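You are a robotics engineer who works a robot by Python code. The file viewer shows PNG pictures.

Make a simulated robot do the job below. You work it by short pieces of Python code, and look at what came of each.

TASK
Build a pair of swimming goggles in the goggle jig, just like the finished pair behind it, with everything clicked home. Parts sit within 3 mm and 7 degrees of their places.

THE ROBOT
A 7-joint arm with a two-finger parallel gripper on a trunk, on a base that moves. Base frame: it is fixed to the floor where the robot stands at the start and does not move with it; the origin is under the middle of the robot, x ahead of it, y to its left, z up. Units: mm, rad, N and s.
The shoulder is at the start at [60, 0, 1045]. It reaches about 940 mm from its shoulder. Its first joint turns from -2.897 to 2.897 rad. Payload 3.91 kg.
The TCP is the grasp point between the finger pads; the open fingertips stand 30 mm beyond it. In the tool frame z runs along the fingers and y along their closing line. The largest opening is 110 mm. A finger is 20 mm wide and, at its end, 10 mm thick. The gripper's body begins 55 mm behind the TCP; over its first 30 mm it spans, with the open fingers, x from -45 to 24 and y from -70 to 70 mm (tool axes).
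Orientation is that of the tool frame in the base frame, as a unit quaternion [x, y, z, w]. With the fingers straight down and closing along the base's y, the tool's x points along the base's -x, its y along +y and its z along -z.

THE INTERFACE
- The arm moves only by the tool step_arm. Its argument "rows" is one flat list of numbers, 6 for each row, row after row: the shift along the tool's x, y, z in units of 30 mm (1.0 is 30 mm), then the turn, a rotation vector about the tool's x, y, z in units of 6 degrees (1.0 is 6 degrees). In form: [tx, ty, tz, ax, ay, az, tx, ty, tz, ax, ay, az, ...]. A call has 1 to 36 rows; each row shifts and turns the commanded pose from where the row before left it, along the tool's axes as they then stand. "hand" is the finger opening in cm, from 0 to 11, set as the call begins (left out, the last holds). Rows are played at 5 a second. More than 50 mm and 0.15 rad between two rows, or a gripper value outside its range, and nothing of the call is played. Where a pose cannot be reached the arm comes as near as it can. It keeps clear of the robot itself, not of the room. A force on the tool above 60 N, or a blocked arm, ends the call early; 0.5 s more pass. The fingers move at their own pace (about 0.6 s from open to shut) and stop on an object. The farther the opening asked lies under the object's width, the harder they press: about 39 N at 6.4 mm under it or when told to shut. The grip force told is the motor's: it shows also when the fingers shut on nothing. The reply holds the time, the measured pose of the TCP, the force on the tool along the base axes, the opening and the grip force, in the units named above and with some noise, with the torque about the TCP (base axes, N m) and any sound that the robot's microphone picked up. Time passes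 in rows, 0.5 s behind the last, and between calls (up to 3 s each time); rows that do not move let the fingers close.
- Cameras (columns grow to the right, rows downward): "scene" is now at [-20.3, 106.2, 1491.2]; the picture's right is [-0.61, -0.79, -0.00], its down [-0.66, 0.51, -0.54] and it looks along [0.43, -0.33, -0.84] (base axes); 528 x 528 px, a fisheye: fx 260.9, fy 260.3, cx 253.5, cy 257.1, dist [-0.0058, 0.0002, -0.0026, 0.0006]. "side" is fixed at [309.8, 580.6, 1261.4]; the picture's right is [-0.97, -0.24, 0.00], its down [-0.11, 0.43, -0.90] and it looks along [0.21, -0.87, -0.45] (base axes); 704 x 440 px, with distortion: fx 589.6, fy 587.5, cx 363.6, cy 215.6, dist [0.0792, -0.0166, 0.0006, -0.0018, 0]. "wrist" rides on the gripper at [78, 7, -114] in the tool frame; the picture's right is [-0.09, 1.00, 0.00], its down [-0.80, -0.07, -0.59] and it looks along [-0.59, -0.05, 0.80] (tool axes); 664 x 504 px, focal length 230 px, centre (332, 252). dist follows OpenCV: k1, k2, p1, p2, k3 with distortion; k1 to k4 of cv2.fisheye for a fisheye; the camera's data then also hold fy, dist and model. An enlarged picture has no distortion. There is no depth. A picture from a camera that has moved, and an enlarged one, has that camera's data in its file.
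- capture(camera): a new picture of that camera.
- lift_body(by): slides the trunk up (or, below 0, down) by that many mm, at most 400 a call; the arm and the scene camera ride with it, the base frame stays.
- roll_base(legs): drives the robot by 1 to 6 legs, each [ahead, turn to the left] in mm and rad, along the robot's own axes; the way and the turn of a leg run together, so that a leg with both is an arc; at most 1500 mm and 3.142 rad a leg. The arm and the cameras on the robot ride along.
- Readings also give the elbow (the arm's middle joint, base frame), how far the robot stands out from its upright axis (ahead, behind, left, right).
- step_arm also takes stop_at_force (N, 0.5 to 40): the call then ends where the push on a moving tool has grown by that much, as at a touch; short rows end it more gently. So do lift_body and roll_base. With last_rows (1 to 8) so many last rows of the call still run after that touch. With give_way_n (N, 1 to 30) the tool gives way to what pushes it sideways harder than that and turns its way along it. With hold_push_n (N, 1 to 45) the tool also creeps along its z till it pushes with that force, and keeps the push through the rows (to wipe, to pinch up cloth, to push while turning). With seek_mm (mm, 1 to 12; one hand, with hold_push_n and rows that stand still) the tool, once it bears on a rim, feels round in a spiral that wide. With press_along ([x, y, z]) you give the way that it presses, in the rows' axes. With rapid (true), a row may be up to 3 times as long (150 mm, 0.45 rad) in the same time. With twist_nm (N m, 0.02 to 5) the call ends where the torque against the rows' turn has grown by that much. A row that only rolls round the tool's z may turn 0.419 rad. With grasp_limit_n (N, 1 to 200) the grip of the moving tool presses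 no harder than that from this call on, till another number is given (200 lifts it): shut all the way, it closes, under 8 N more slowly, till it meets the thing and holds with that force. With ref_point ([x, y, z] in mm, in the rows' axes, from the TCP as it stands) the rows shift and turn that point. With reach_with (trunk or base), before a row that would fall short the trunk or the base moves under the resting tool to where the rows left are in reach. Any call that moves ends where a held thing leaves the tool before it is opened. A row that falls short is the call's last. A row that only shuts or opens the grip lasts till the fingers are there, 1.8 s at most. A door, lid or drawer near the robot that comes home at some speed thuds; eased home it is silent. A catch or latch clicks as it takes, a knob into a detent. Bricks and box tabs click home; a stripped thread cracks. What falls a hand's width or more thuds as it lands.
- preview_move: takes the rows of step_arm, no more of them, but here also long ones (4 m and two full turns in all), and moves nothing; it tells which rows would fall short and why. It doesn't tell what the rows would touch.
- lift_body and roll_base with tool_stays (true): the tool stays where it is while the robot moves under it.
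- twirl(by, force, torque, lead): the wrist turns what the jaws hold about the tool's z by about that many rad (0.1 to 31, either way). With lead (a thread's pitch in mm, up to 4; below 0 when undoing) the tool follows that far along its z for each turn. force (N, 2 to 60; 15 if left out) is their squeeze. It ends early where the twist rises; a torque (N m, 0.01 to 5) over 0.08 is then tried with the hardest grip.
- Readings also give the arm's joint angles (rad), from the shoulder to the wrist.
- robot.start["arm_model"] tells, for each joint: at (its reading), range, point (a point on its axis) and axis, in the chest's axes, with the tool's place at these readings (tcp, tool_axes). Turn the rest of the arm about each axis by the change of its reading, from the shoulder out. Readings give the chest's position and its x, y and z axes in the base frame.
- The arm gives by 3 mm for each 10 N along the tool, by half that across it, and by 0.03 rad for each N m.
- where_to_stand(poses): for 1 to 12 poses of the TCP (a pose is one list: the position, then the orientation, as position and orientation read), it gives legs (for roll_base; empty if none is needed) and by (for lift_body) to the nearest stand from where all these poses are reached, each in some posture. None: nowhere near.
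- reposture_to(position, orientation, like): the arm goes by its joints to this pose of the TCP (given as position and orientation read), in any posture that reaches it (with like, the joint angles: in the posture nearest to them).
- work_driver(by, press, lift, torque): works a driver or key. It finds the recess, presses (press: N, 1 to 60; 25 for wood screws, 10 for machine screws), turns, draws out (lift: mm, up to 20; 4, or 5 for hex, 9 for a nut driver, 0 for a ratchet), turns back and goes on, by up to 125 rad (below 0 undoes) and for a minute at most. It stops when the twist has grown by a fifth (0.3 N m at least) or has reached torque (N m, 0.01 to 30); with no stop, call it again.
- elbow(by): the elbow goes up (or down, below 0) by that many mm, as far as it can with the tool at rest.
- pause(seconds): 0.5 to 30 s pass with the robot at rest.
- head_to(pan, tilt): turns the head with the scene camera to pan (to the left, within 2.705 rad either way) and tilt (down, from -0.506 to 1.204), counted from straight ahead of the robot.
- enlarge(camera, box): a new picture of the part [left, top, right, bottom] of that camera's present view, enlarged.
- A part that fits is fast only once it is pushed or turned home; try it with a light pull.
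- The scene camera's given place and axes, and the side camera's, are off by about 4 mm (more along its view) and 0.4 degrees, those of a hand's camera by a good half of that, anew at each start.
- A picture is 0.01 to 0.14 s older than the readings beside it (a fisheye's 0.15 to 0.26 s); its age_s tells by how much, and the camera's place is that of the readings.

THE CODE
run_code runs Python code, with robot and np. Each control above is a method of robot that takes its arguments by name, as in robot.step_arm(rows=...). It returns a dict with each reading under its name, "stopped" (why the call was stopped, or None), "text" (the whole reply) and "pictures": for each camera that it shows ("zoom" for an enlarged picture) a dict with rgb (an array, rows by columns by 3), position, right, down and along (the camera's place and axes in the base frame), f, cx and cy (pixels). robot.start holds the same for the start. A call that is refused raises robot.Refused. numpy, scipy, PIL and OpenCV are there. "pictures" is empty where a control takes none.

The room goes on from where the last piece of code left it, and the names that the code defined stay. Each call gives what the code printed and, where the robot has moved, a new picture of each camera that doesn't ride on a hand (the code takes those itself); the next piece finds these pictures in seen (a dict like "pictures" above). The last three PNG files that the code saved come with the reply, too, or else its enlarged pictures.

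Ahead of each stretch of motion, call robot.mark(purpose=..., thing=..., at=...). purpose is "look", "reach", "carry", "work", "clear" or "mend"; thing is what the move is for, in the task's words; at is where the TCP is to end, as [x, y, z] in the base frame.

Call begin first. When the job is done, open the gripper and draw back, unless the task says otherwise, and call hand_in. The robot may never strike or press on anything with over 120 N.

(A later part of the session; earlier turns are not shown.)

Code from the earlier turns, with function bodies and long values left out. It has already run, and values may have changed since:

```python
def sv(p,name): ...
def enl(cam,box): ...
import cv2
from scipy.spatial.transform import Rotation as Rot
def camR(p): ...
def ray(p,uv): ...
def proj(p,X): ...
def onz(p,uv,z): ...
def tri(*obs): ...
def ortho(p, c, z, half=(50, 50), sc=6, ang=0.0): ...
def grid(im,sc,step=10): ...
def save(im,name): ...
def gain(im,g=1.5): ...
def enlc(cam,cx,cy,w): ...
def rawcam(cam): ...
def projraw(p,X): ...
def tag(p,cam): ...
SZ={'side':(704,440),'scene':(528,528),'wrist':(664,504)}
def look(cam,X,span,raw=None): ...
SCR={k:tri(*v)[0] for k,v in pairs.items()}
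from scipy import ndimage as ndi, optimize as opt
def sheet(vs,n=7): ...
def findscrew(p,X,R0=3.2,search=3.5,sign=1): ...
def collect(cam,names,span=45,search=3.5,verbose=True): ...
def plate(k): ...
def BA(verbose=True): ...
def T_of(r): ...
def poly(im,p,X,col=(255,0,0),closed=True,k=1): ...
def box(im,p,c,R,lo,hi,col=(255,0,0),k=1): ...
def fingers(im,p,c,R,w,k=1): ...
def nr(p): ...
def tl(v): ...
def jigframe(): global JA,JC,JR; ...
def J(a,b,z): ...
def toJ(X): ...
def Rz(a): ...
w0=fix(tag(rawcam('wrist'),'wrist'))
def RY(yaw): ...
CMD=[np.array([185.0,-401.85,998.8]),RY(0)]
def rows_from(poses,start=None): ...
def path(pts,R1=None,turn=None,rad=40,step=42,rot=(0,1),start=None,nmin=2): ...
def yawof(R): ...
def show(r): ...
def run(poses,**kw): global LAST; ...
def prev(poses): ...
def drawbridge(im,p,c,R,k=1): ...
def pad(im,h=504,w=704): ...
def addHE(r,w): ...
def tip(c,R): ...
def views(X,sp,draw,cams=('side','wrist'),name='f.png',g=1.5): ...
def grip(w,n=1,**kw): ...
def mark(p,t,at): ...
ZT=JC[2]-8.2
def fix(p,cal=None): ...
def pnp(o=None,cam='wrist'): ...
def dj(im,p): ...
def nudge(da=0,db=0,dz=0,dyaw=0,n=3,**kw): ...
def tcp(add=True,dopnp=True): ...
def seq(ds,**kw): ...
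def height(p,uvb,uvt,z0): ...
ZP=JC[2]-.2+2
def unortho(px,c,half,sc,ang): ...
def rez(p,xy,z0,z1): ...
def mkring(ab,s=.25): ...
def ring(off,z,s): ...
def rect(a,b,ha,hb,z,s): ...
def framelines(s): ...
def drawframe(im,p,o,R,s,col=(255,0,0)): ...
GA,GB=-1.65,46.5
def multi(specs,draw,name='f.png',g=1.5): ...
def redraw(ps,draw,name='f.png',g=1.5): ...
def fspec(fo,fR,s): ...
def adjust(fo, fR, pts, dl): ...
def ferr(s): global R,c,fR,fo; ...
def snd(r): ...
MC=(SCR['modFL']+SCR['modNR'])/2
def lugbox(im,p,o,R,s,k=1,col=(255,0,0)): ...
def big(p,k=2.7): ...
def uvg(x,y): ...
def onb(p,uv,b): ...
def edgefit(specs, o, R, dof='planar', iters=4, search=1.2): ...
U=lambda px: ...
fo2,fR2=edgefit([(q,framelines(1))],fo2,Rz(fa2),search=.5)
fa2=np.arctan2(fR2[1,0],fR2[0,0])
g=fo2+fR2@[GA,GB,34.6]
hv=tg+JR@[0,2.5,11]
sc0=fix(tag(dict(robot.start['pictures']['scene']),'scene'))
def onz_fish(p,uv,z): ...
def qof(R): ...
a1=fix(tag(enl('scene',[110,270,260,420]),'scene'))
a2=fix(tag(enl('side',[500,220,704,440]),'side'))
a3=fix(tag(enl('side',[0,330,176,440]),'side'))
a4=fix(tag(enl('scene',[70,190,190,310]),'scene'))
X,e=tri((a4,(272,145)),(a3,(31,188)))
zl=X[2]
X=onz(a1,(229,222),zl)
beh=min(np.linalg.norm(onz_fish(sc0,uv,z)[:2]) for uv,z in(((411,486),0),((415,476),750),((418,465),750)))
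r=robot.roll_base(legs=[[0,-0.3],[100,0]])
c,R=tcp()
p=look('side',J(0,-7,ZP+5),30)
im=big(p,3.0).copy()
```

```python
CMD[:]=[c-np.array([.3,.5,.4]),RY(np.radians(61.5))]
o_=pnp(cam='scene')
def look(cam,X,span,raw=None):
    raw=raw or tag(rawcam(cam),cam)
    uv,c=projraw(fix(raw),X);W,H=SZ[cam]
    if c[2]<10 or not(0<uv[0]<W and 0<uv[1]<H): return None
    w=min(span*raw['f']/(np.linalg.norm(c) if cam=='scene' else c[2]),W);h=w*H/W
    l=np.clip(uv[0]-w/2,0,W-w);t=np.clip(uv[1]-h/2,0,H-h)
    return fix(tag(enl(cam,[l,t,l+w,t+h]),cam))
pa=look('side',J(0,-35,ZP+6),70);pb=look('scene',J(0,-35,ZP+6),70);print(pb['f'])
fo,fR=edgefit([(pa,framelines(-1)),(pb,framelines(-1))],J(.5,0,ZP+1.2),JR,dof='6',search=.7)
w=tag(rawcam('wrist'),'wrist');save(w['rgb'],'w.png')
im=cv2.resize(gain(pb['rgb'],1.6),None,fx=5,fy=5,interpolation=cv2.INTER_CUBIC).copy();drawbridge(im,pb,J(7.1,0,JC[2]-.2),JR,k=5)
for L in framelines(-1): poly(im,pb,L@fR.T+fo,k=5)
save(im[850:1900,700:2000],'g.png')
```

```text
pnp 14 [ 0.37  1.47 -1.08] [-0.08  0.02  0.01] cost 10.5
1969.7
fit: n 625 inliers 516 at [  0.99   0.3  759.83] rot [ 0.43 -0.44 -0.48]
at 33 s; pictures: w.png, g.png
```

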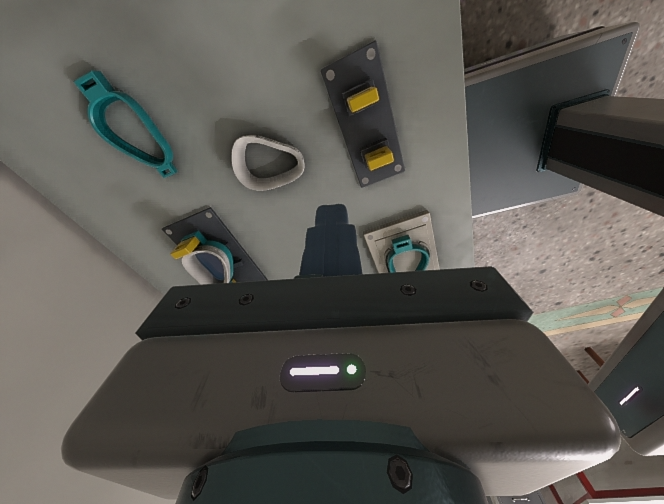

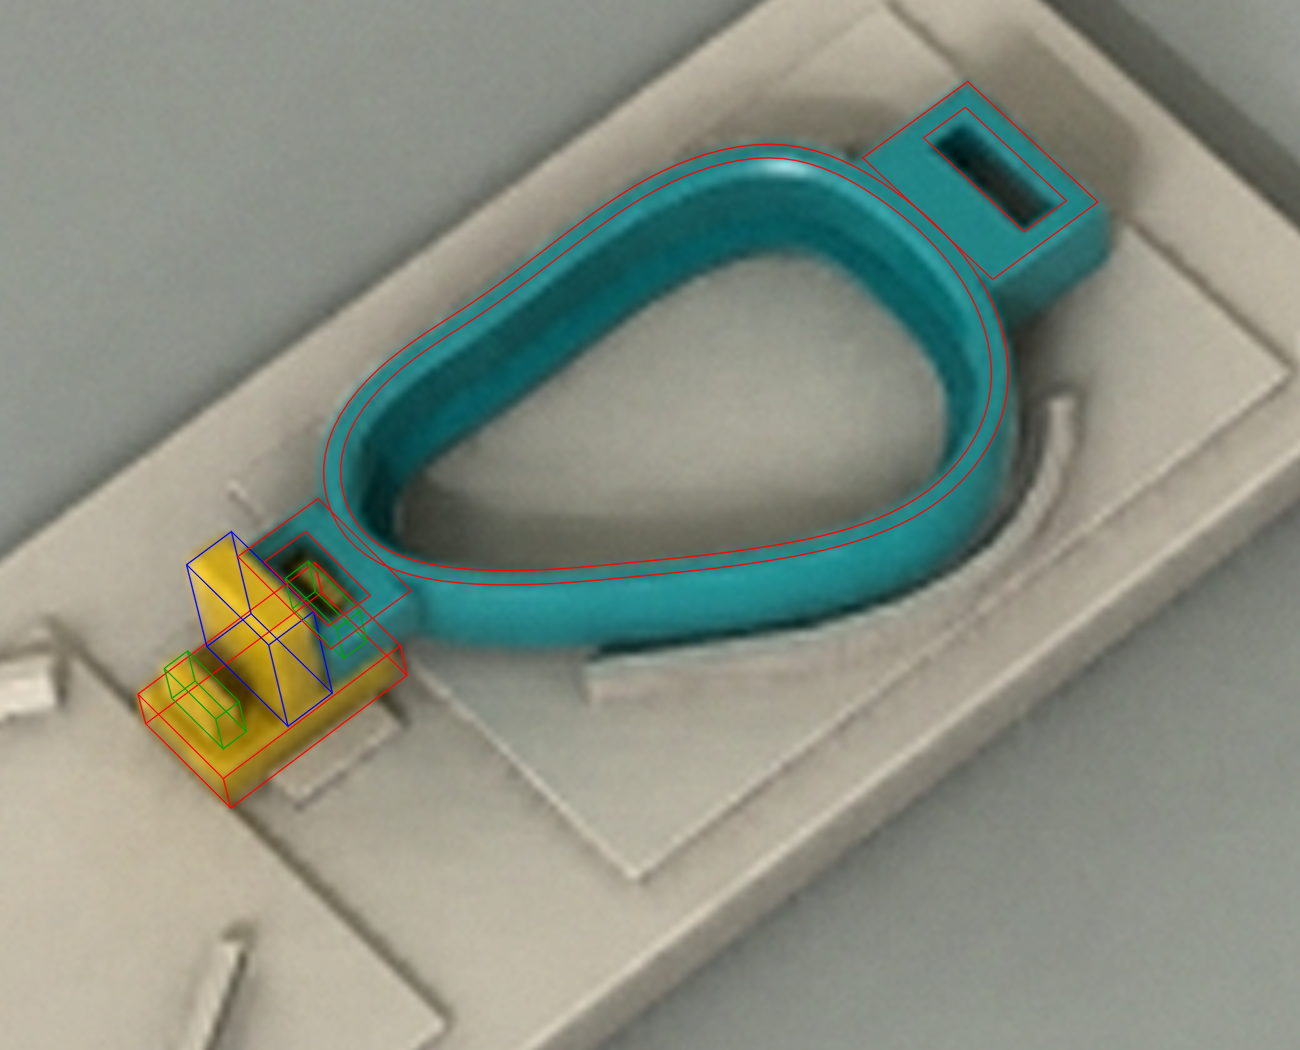

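```python
ZP=JC[2]+2.4
CLC=(SCR['clFL']+SCR['clNR'])/2
KEEP={'g1':look('wrist',np.array([520,-437,ZT+10]),110),'cl':look('wrist',CLC+[0,0,20],130),'mod':look('wrist',MC+JR@[0,-60,20],120),'f2':look('wrist',fo2+fR2@[0,43,5],120)}
redraw(list(KEEP.values()),lambda im,p:drawframe(im,p,fo2,fR2,1),name='g.png')
g=fo2+fR2@[GA,GB,35.0]
P=path([g+[0,0,70],g+[0,0,20]],RY(fa2-np.pi/2),rad=45,rot=(0,.85))
P2=path([g+[0,0,75],hv+[0,0,55],hv],RY(JA-np.pi/2),turn=(JA-fa2)%(2*np.pi)-2*np.pi,rad=28,rot=(.08,.92),start=(g,RY(fa2-np.pi/2)))
pr=prev(P+[(g,P[-1][1])]+P2[1::2])
if 'every row' in pr['text']:
    r=run(P,hand=6.0);c,R=tcp();print(tip(c,R)-tip(*CMD))
    ps=views(fo2+fR2@[0,43,12],115,lambda im,p:(drawframe(im,p,fo2,fR2,1),fingers(im,p,c,R,60)))
```

```text
every row is in reach
t 34.4 stop None pos [ 606.9 -521.6  804.2] J [ 190.87 -274.37  774.2 ] yaw 76.35 err [-0.34  2.81  0.59] [ 0.16 -0.02  0.03] F [-0.2, -0.4, -0.3] T [0.02, -0.02, -0.01] w 60.3 0.0 q [-2.164, -1.36, -2.068, 1.122, -1.143, 1.237, -1.613]
    {"joints allow a turn about the tool's z of": [4.712, -1.396]}
pnp 1 [-0.43 -0.65  0.38] [-0.03  0.09  0.06] cost 2.0
[-1.05  2.35  0.14]
at 34 s; pictures: scene, side, g.png, f.png
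```

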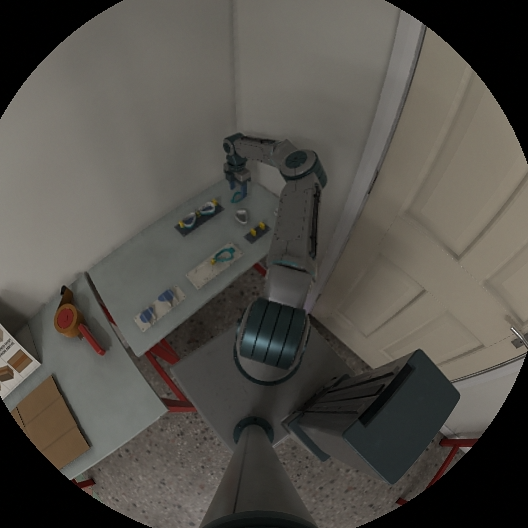

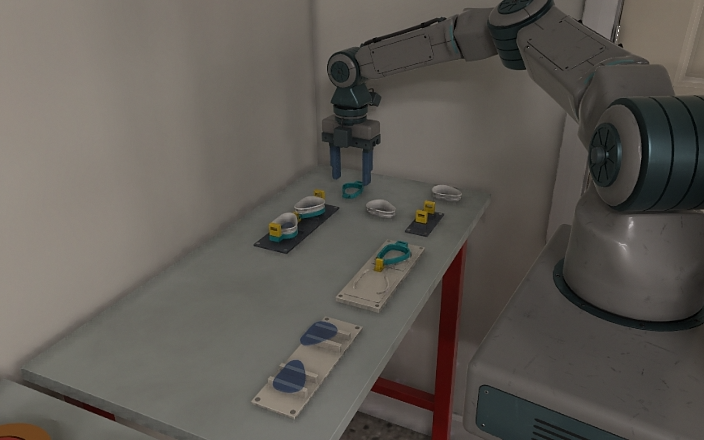

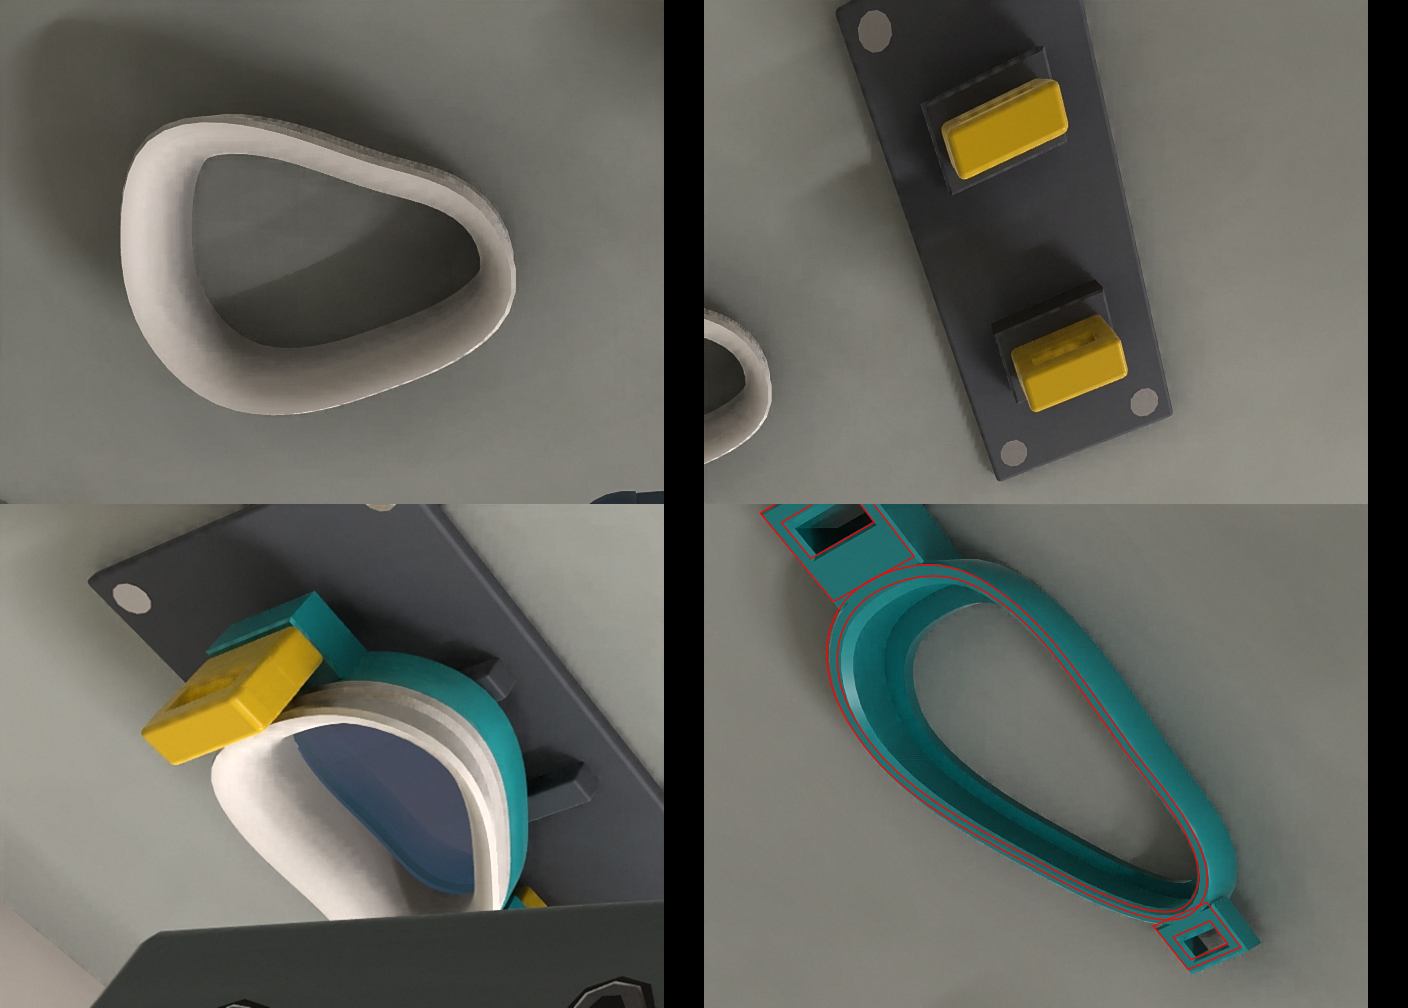

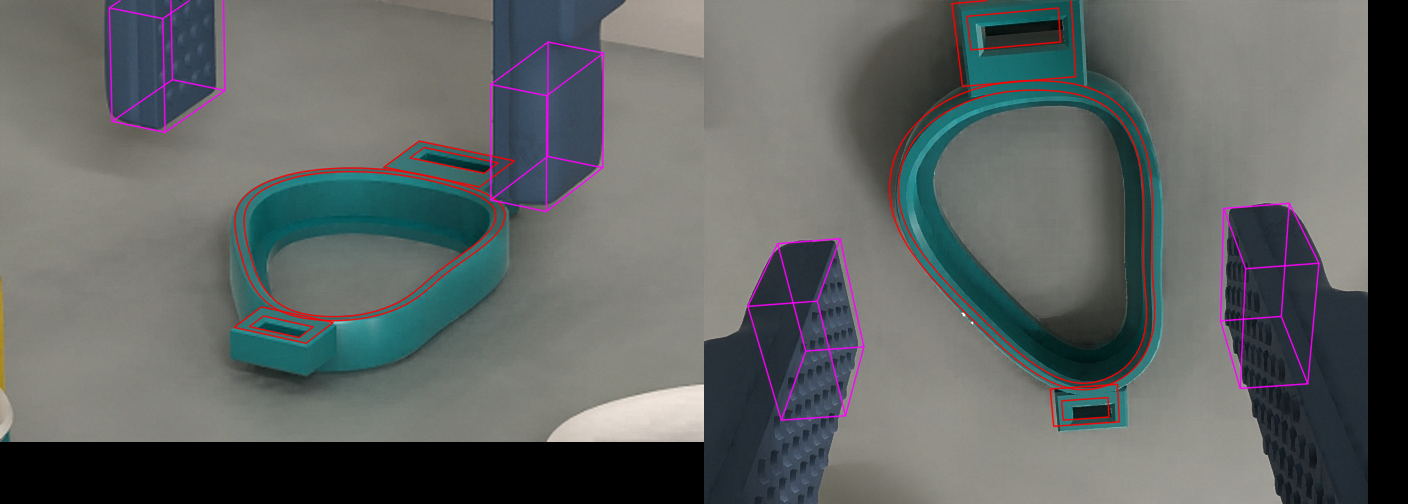

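```python
r=run(path([g+[0.2,-1.2,0]],step=12))
r=grip(0,n=2,grasp_limit_n=35)
c,R=tcp();print(tip(c,R)[2]-ZT)
ps=views(fo2+fR2@[0,43,8],115,lambda im,p:(drawframe(im,p,fo2,fR2,1),fingers(im,p,c,R,r['width']+1)))
```

```text
t 35.2 stop None pos [ 606.3 -524.5  783.7] J [ 190.84 -277.34  753.7 ] yaw 76.35 err [-1.14  1.11  0.09] [0.   0.   0.03] F [0.3, 0.1, 0.0] T [-0.01, 0.01, 0.0] w 60.3 0.0 q [-2.171, -1.391, -2.08, 1.103, -1.161, 1.216, -1.616]
    {"joints allow a turn about the tool's z of": [4.712, -1.396]}
t 36.1 stop None pos [ 606.3 -524.7  783.6] J [ 190.88 -277.53  753.6 ] yaw 76.35 err [-1.14  0.91 -0.01] [0.   0.   0.03] F [-0.5, 0.8, 0.1] T [0.01, 0.0, -0.01] w 44.5 32.6 q [-2.171, -1.391, -2.08, 1.103, -1.161, 1.216, -1.618]
    {'mean force': [-0.07, -0.19, 0.01], "joints allow a turn about the tool's z of": [4.712, -1.396]}
pnp 1 [-0.17 -0.47  0.17] [-0.03  0.03  0.04] cost 0.7
5.320841176578938
at 36 s; pictures: scene, side, f.png
```

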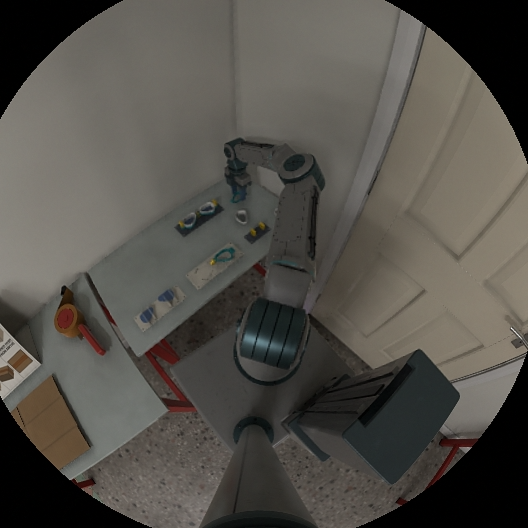

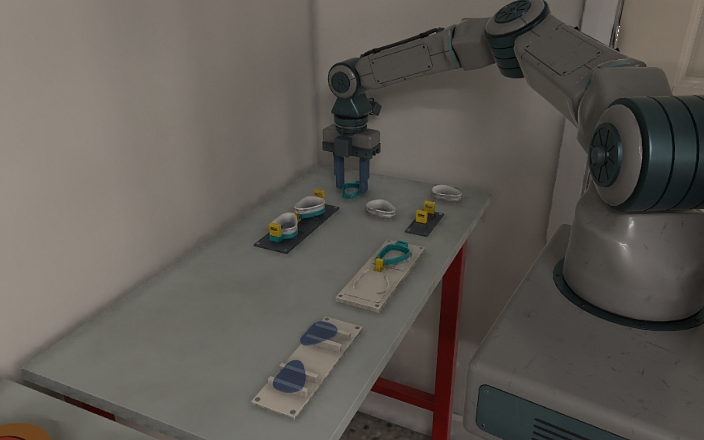

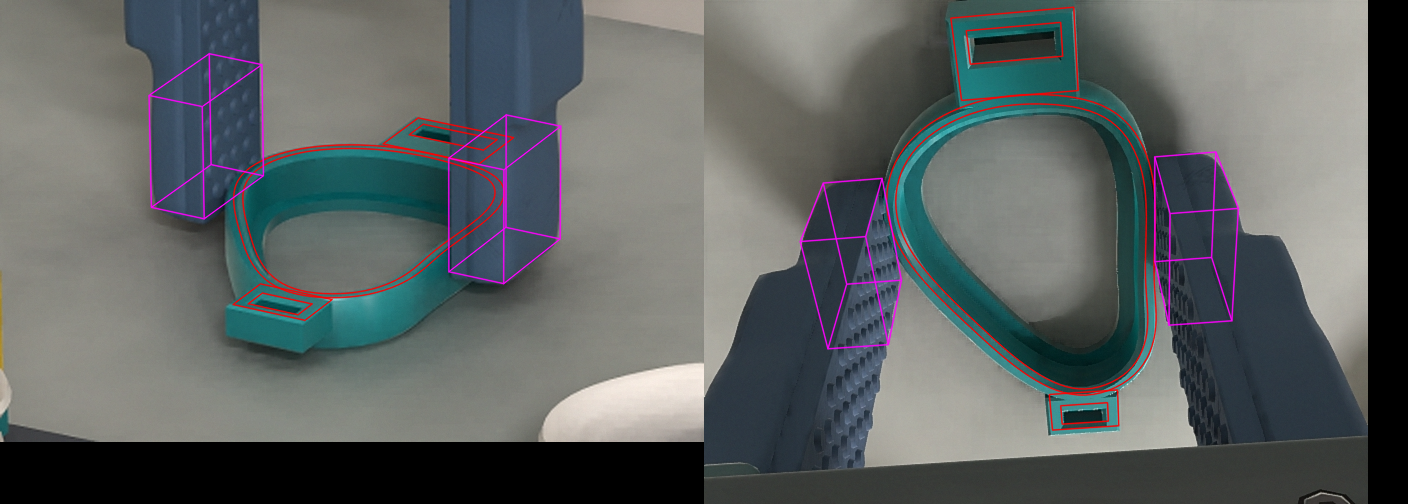

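```python
o_,R_=edgefit([(ps[1],framelines(1))],fo2+fR2@[.2,-.8,0],fR2,search=.7)
held=(R.T@(o_-c),R.T@R_)
tg=J(GA+.4,GB,ZP+35)+[.6,-.9,0];hv=tg+JR@[0,3,8]
mark('carry','left frame',tg)
r=run(path([CMD[0]+[0,0,75],hv+[0,0,55],hv],RY(JA-np.pi/2),turn=(JA-fa2)%(2*np.pi)-2*np.pi,rad=28,rot=(.08,.86)))
ferr(1)
ps=multi(fspec(fo,fR,1),lambda im,p:None)
fo,fR=edgefit([(p,framelines(1)) for p in ps],fo,fR,dof='6',search=.8);held=(R.T@(fo-c),R.T@fR);ferr(1)
redraw(ps,lambda im,p:(drawframe(im,p,fo,fR,1),drawbridge(im,p,J(7.1,0,JC[2]-.1),JR)))
```

```text
fit: n 292 inliers 224 at [ 191.8  -229.89  748.61] rot [  0.     0.   177.56]
t 43.1 stop None pos [ 482.  -166.8  801.5] J [ -0.25  49.6  771.5 ] yaw -101.03 err [ 0.4   0.8  -0.71] [0.09 0.07 0.11] F [0.3, 0.2, -0.1] T [-0.03, 0.02, 0.01] w 44.5 33.1 q [-2.33, -0.833, -2.262, 2.347, -1.312, 0.632, 2.592]
    {"joints allow a turn about the tool's z of": [0.524, -5.585]}
pnp 6 [ 0.51 -1.81  0.56] [-0.01  0.   -0.02] cost 4.1
small slot [2.79 0.87 6.8 ] mid [2.58 0.83 6.75] rot [-0.09  0.12  0.3 ]
fit: n 1009 inliers 776 at [  2.85   1.14 765.57] rot [ 1.09 -0.61  0.61]
small slot [2.78 1.21 6.57] mid [2.36 1.13 7.24] rot [ 1.09 -0.61  0.61]
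at 43 s; pictures: scene, side, f.png
```

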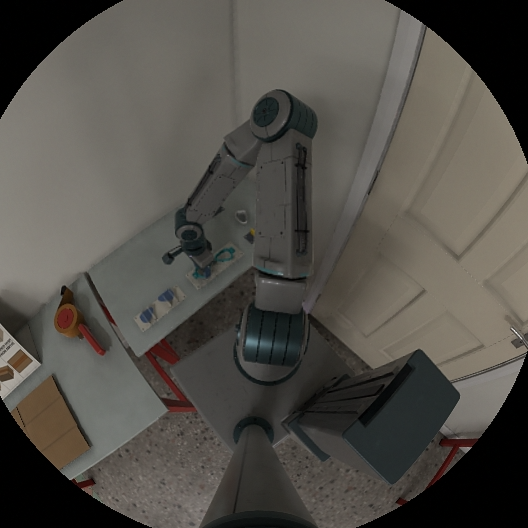

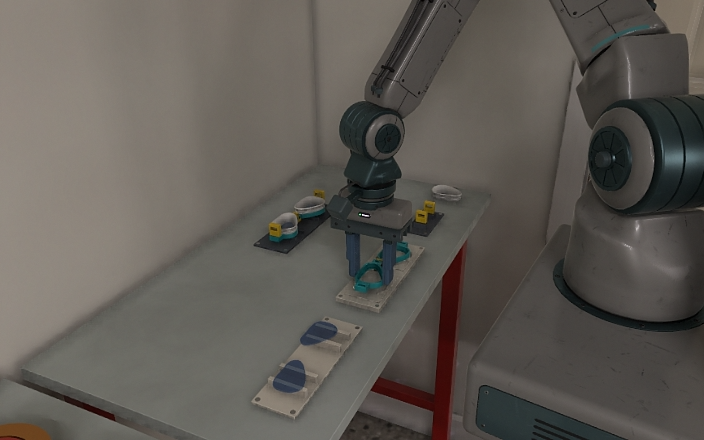

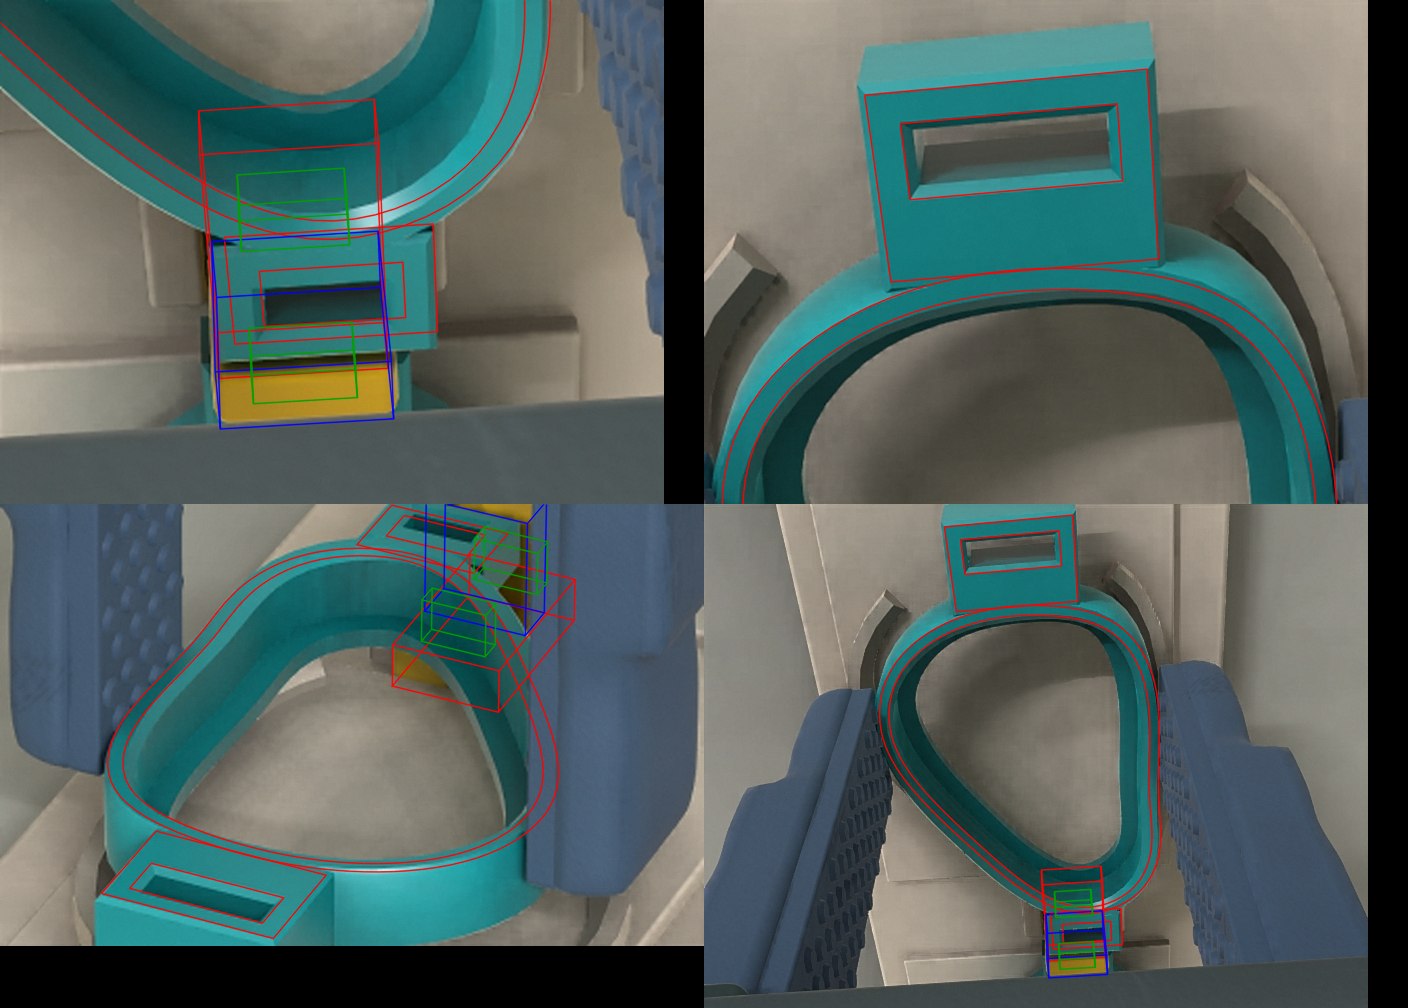

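```python
def ptfit(obs,o,R,tilt=.3):
    def ap(x): return o+x[:3],Rot.from_rotvec(x[3:]).as_matrix()@R
    def f(x):
        o2,R2=ap(x);r=[]
        for X,p,uv in obs:
            a,d=ray(p,uv);r.append(np.cross(o2+R2@np.array(X,float)-a,d)/.1)
        return np.r_[np.concatenate(r),np.degrees(x[3:5])/tilt,x[2]/1.]
    s=opt.least_squares(f,np.zeros(6),x_scale='jac');print('cost',s.cost);return ap(s.x)
fo,fR=ptfit([((6.6,7,9),ps[0],(326,313)),((-.4,79.44,9),ps[1],(1013-704,152)),((-.4,79.44,9),ps[2],(207,893-504))],J(2.2,.8,766.5),JR,tilt=1)
fo,fR=edgefit([(p,framelines(1)) for p in ps],fo,fR,dof='6',search=.35);held=(R.T@(fo-c),R.T@fR);ferr(1)
redraw(ps,lambda im,p:(drawframe(im,p,fo,fR,1),))
```

```text
cost 0.9202495544391741
fit: n 859 inliers 859 at [  2.     0.89 767.39] rot [-0.23  0.6   0.15]
small slot [1.99 0.91 8.09] mid [1.89 0.89 8.  ] rot [-0.23  0.6   0.15]
at 43 s; pictures: f.png
```

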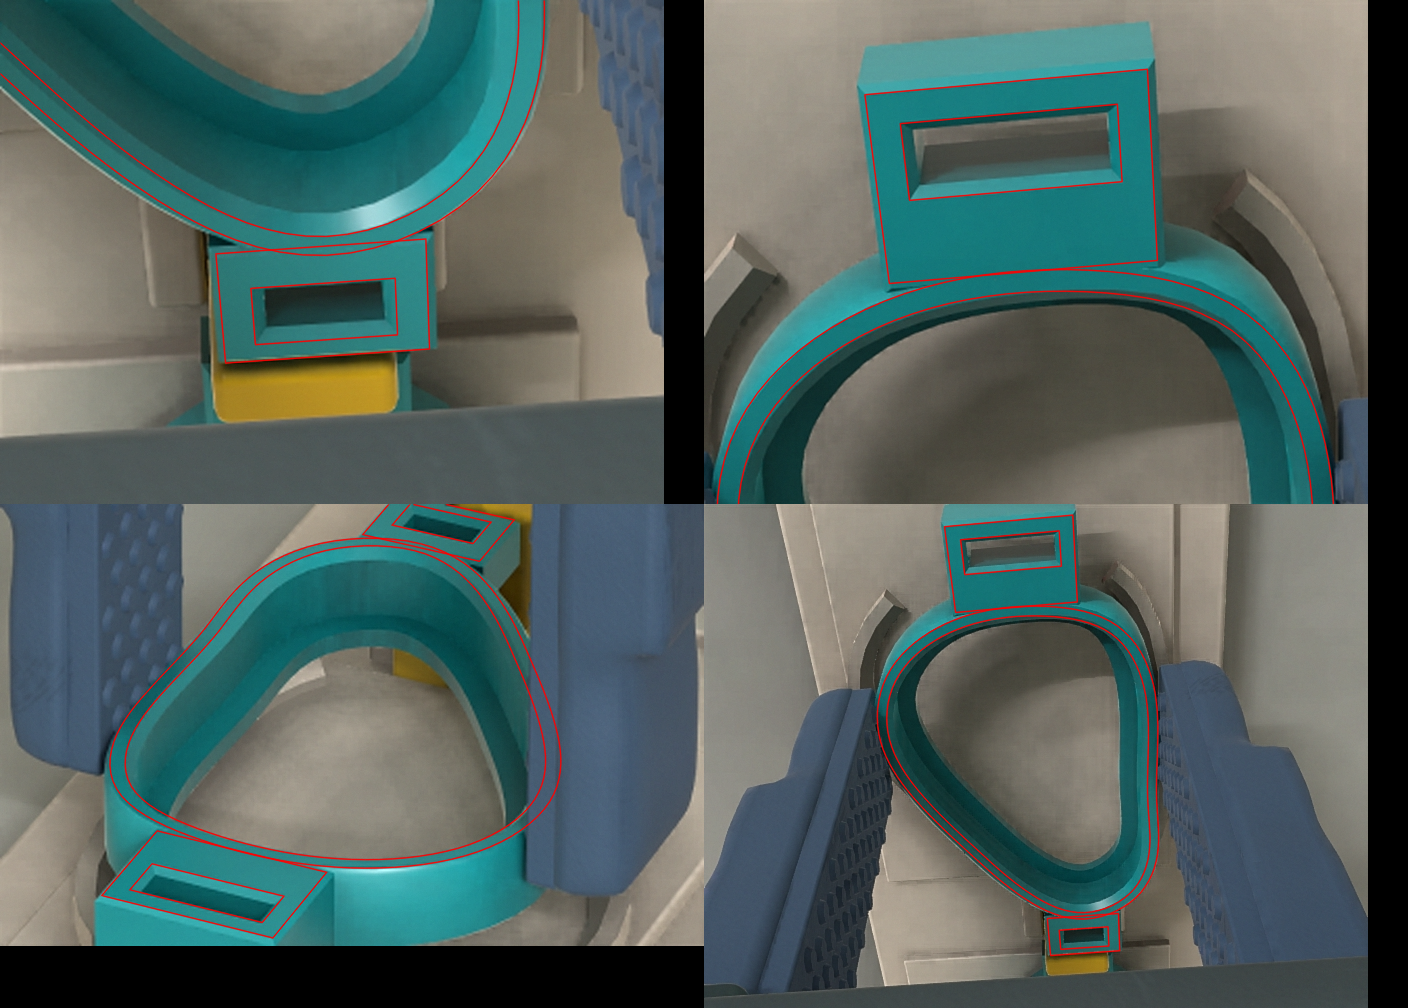

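```python
r=nudge(-1.45,-.7,-2)
ferr(1)
def refit(s,search=.4,show=True):
    global fo,fR,ps
    ps=multi(fspec(fo,fR,s),lambda im,p:None)
    fo,fR=edgefit([(p,framelines(s)) for p in ps if p is not None],fo,fR,dof='6',search=search)
    print('  small slot',toJ(fo+fR@[6.6,s*7,0])-[6.6,s*7,ZP],'big',toJ(fo+fR@[0,s*79,0])-[0,s*79,ZP])
    redraw([p for p in ps if p is not None],lambda im,p:(drawframe(im,p,fo,fR,s),))
refit(1)
```

```text
t 44.1 stop None pos [ 480.3 -165.8  801. ] J [ -2.11  50.25 771.  ] yaw -101.03 err [0.26 2.21 0.79] [0.09 0.07 0.11] F [-0.1, 0.1, -0.1] T [0.0, 0.02, 0.02] w 44.5 32.4 q [-2.332, -0.834, -2.265, 2.353, -1.321, 0.628, 2.601]
    {"joints allow a turn about the tool's z of": [0.524, -5.585]}
pnp 6 [ 1.3  -0.78  0.65] [ 0.01 -0.02 -0.09] cost 4.6
small slot [0.7  0.59 6.51] mid [0.61 0.58 6.41] rot [-0.26  0.61  0.13]
fit: n 950 inliers 950 at [  0.68   0.51 765.78] rot [-0.2   0.57  0.11]
  small slot [0.66 0.52 6.49] big [0.52 0.51 6.3 ]
at 44 s; pictures: scene, side, f.png
```

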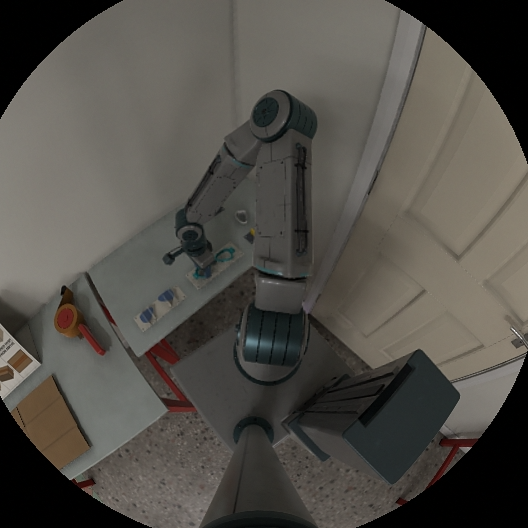

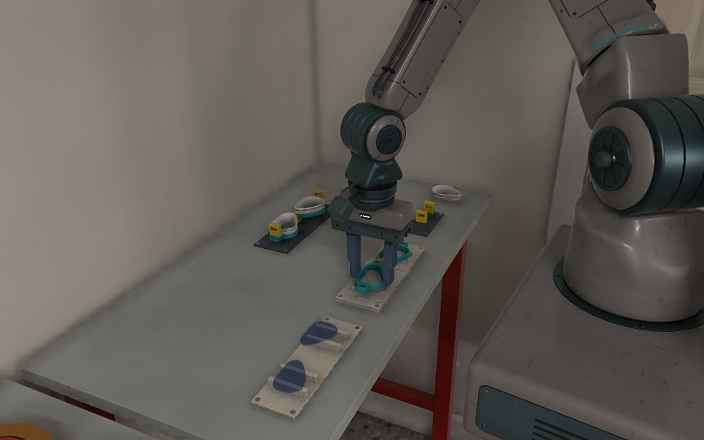

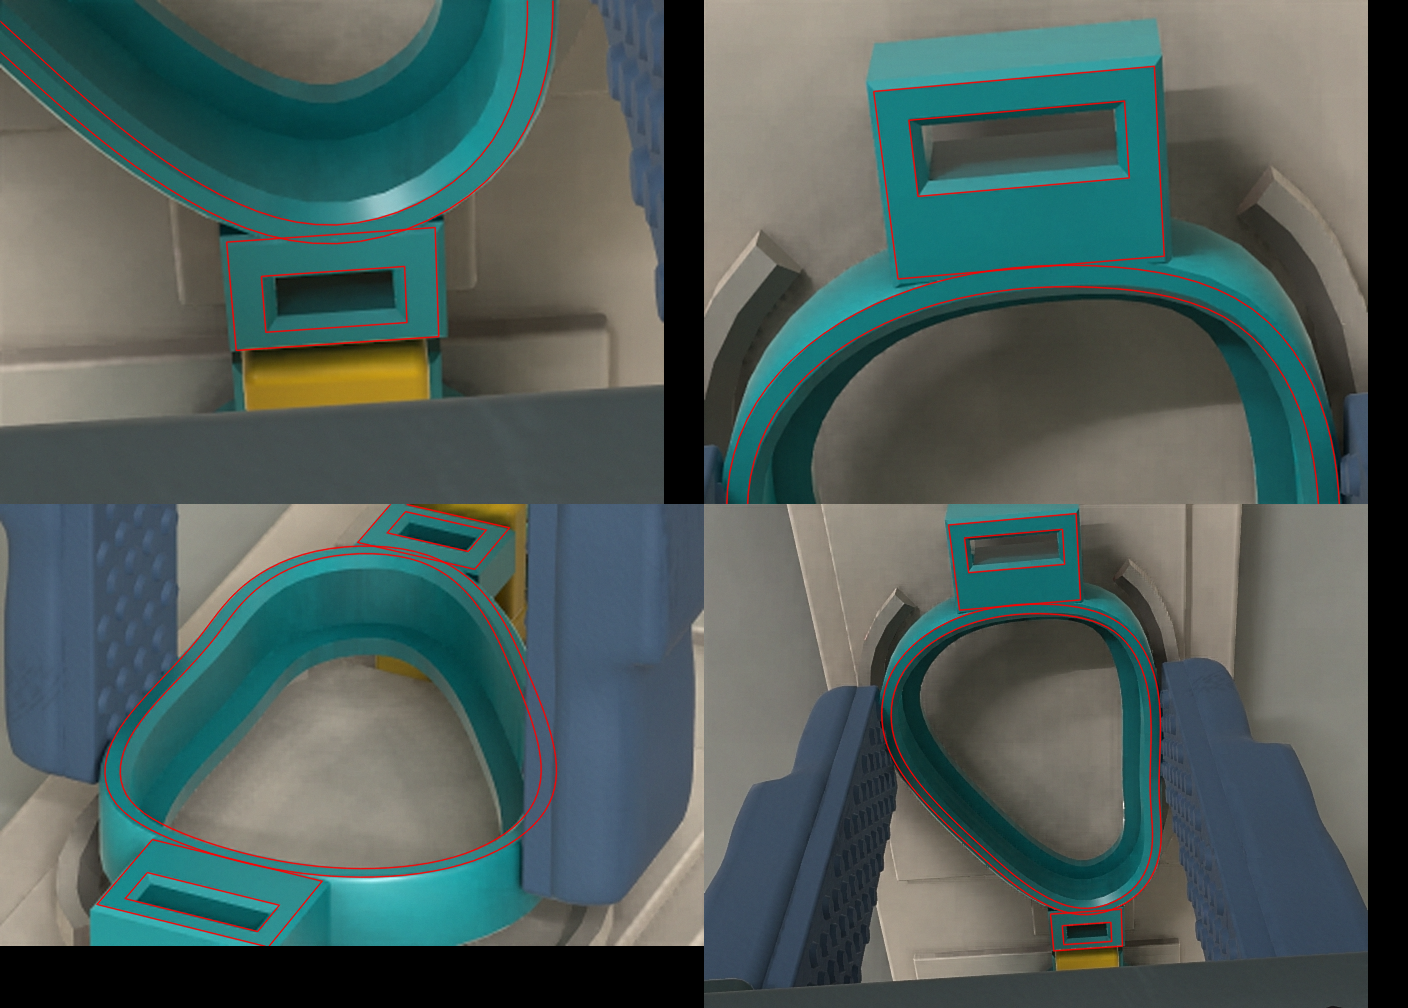

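```python
r=seq([(-.15,-.3,-1.3)]+[(0,0,-1.3)]*5,stop_at_force=10)
print(snd(r));ferr(1);refit(1)
```

```text
t 45.7 stop None pos [ 479.1 -167.6  793.2] J [ -2.94  48.25 763.2 ] yaw -101.03 err [-0.74  0.67  0.79] [0.   0.   0.11] F [-0.9, -0.8, 5.0] T [0.08, -0.05, 0.01] w 44.5 32.2 q [-2.3, -0.883, -2.234, 2.351, -1.381, 0.668, 2.635]
    {"joints allow a turn about the tool's z of": [0.524, -5.585]}
[]
pnp 6 [-0.3  -1.81 -0.09] [ 0.   -0.02 -0.02] cost 3.8
small slot [ 0.12 -0.08  0.09] mid [ 0.01 -0.1   0.02] rot [-0.19  0.47  0.16]
fit: n 941 inliers 941 at [  0.22  -0.28 759.37] rot [-0.18  0.48  0.17]
  small slot [ 0.2  -0.26  0.08] big [-0.02 -0.28 -0.09]
at 46 s; pictures: scene, side, f.png
```

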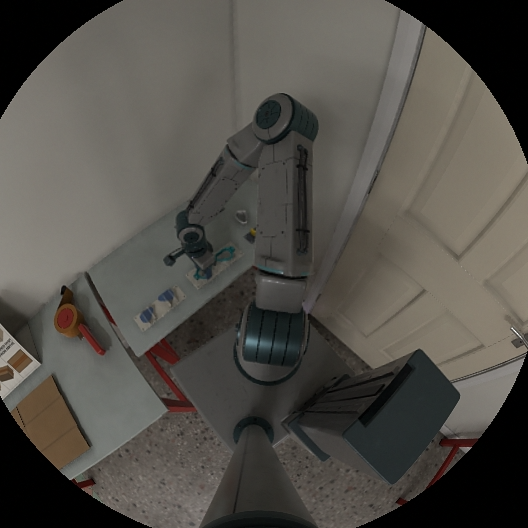

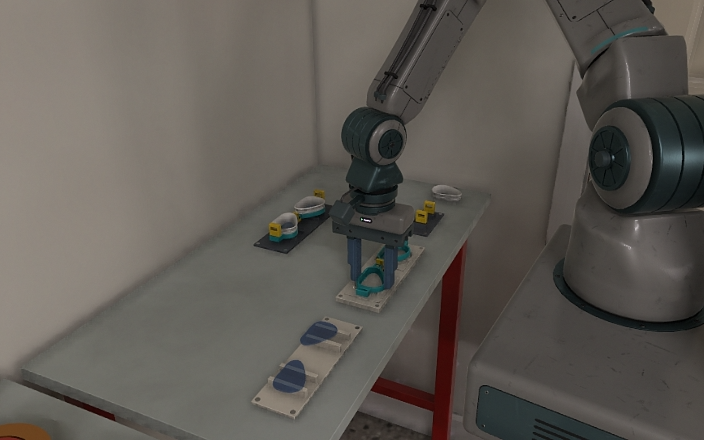

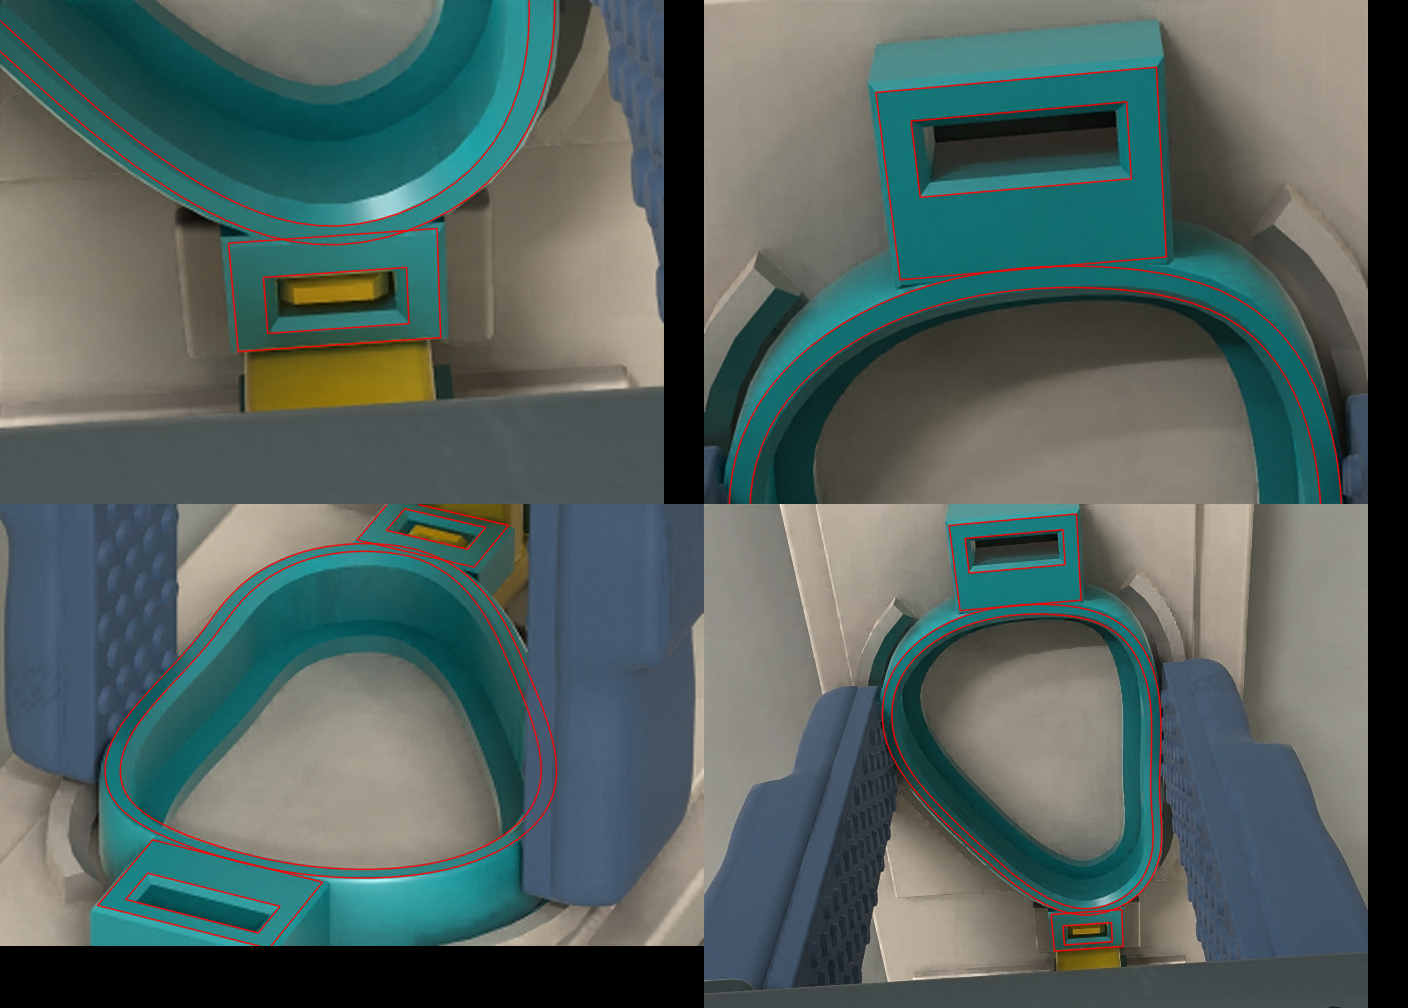

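```python
def state(name='g.png'):
    return multi([('side',J(6,0,ZP+6),30),('side',J(0,-55,ZP+6),60),('wrist',J(6.6,6,ZP+8),30),('scene',J(0,0,ZP+8),60)],lambda im,p:None,name=name,g=1.7)
st0=state()
mark('work','left frame',CMD[0])
z_before=CMD[0][2]
r=seq([(0,0,-1.3)]*4+[(0,0,0)]*2)
print(snd(r));ferr(1);refit(1);st1=state()
```

```text
t 46.9 stop None pos [ 479.1 -167.6  793.2] J [ -2.94  48.25 763.2 ] yaw -100.87 err [-0.74  0.67  5.99] [-0.18 -0.15  0.27] F [-1.6, -1.1, 21.9] T [0.02, 0.0, 0.02] w 44.5 32.4 q [-2.302, -0.885, -2.234, 2.349, -1.384, 0.672, 2.639]
    {'mean force': [-1.34, -1.35, 20.73], "joints allow a turn about the tool's z of": [0.349, -5.585]}
['mean force: [-1.34, -1.35, 20.73]']
pnp 6 [ 0.38 -0.99 -0.23] [-0.05  0.03  0.04] cost 2.5
small slot [ 0.11 -0.06 -0.03] mid [-0.02 -0.08 -0.18] rot [-0.29  0.38  0.19]
fit: n 933 inliers 933 at [  0.23  -0.23 759.26] rot [-0.08  0.33  0.17]
  small slot [ 0.21 -0.21  0.01] big [-0.01 -0.23 -0.05]
at 47 s; pictures: scene, side, f.png, g.png
```

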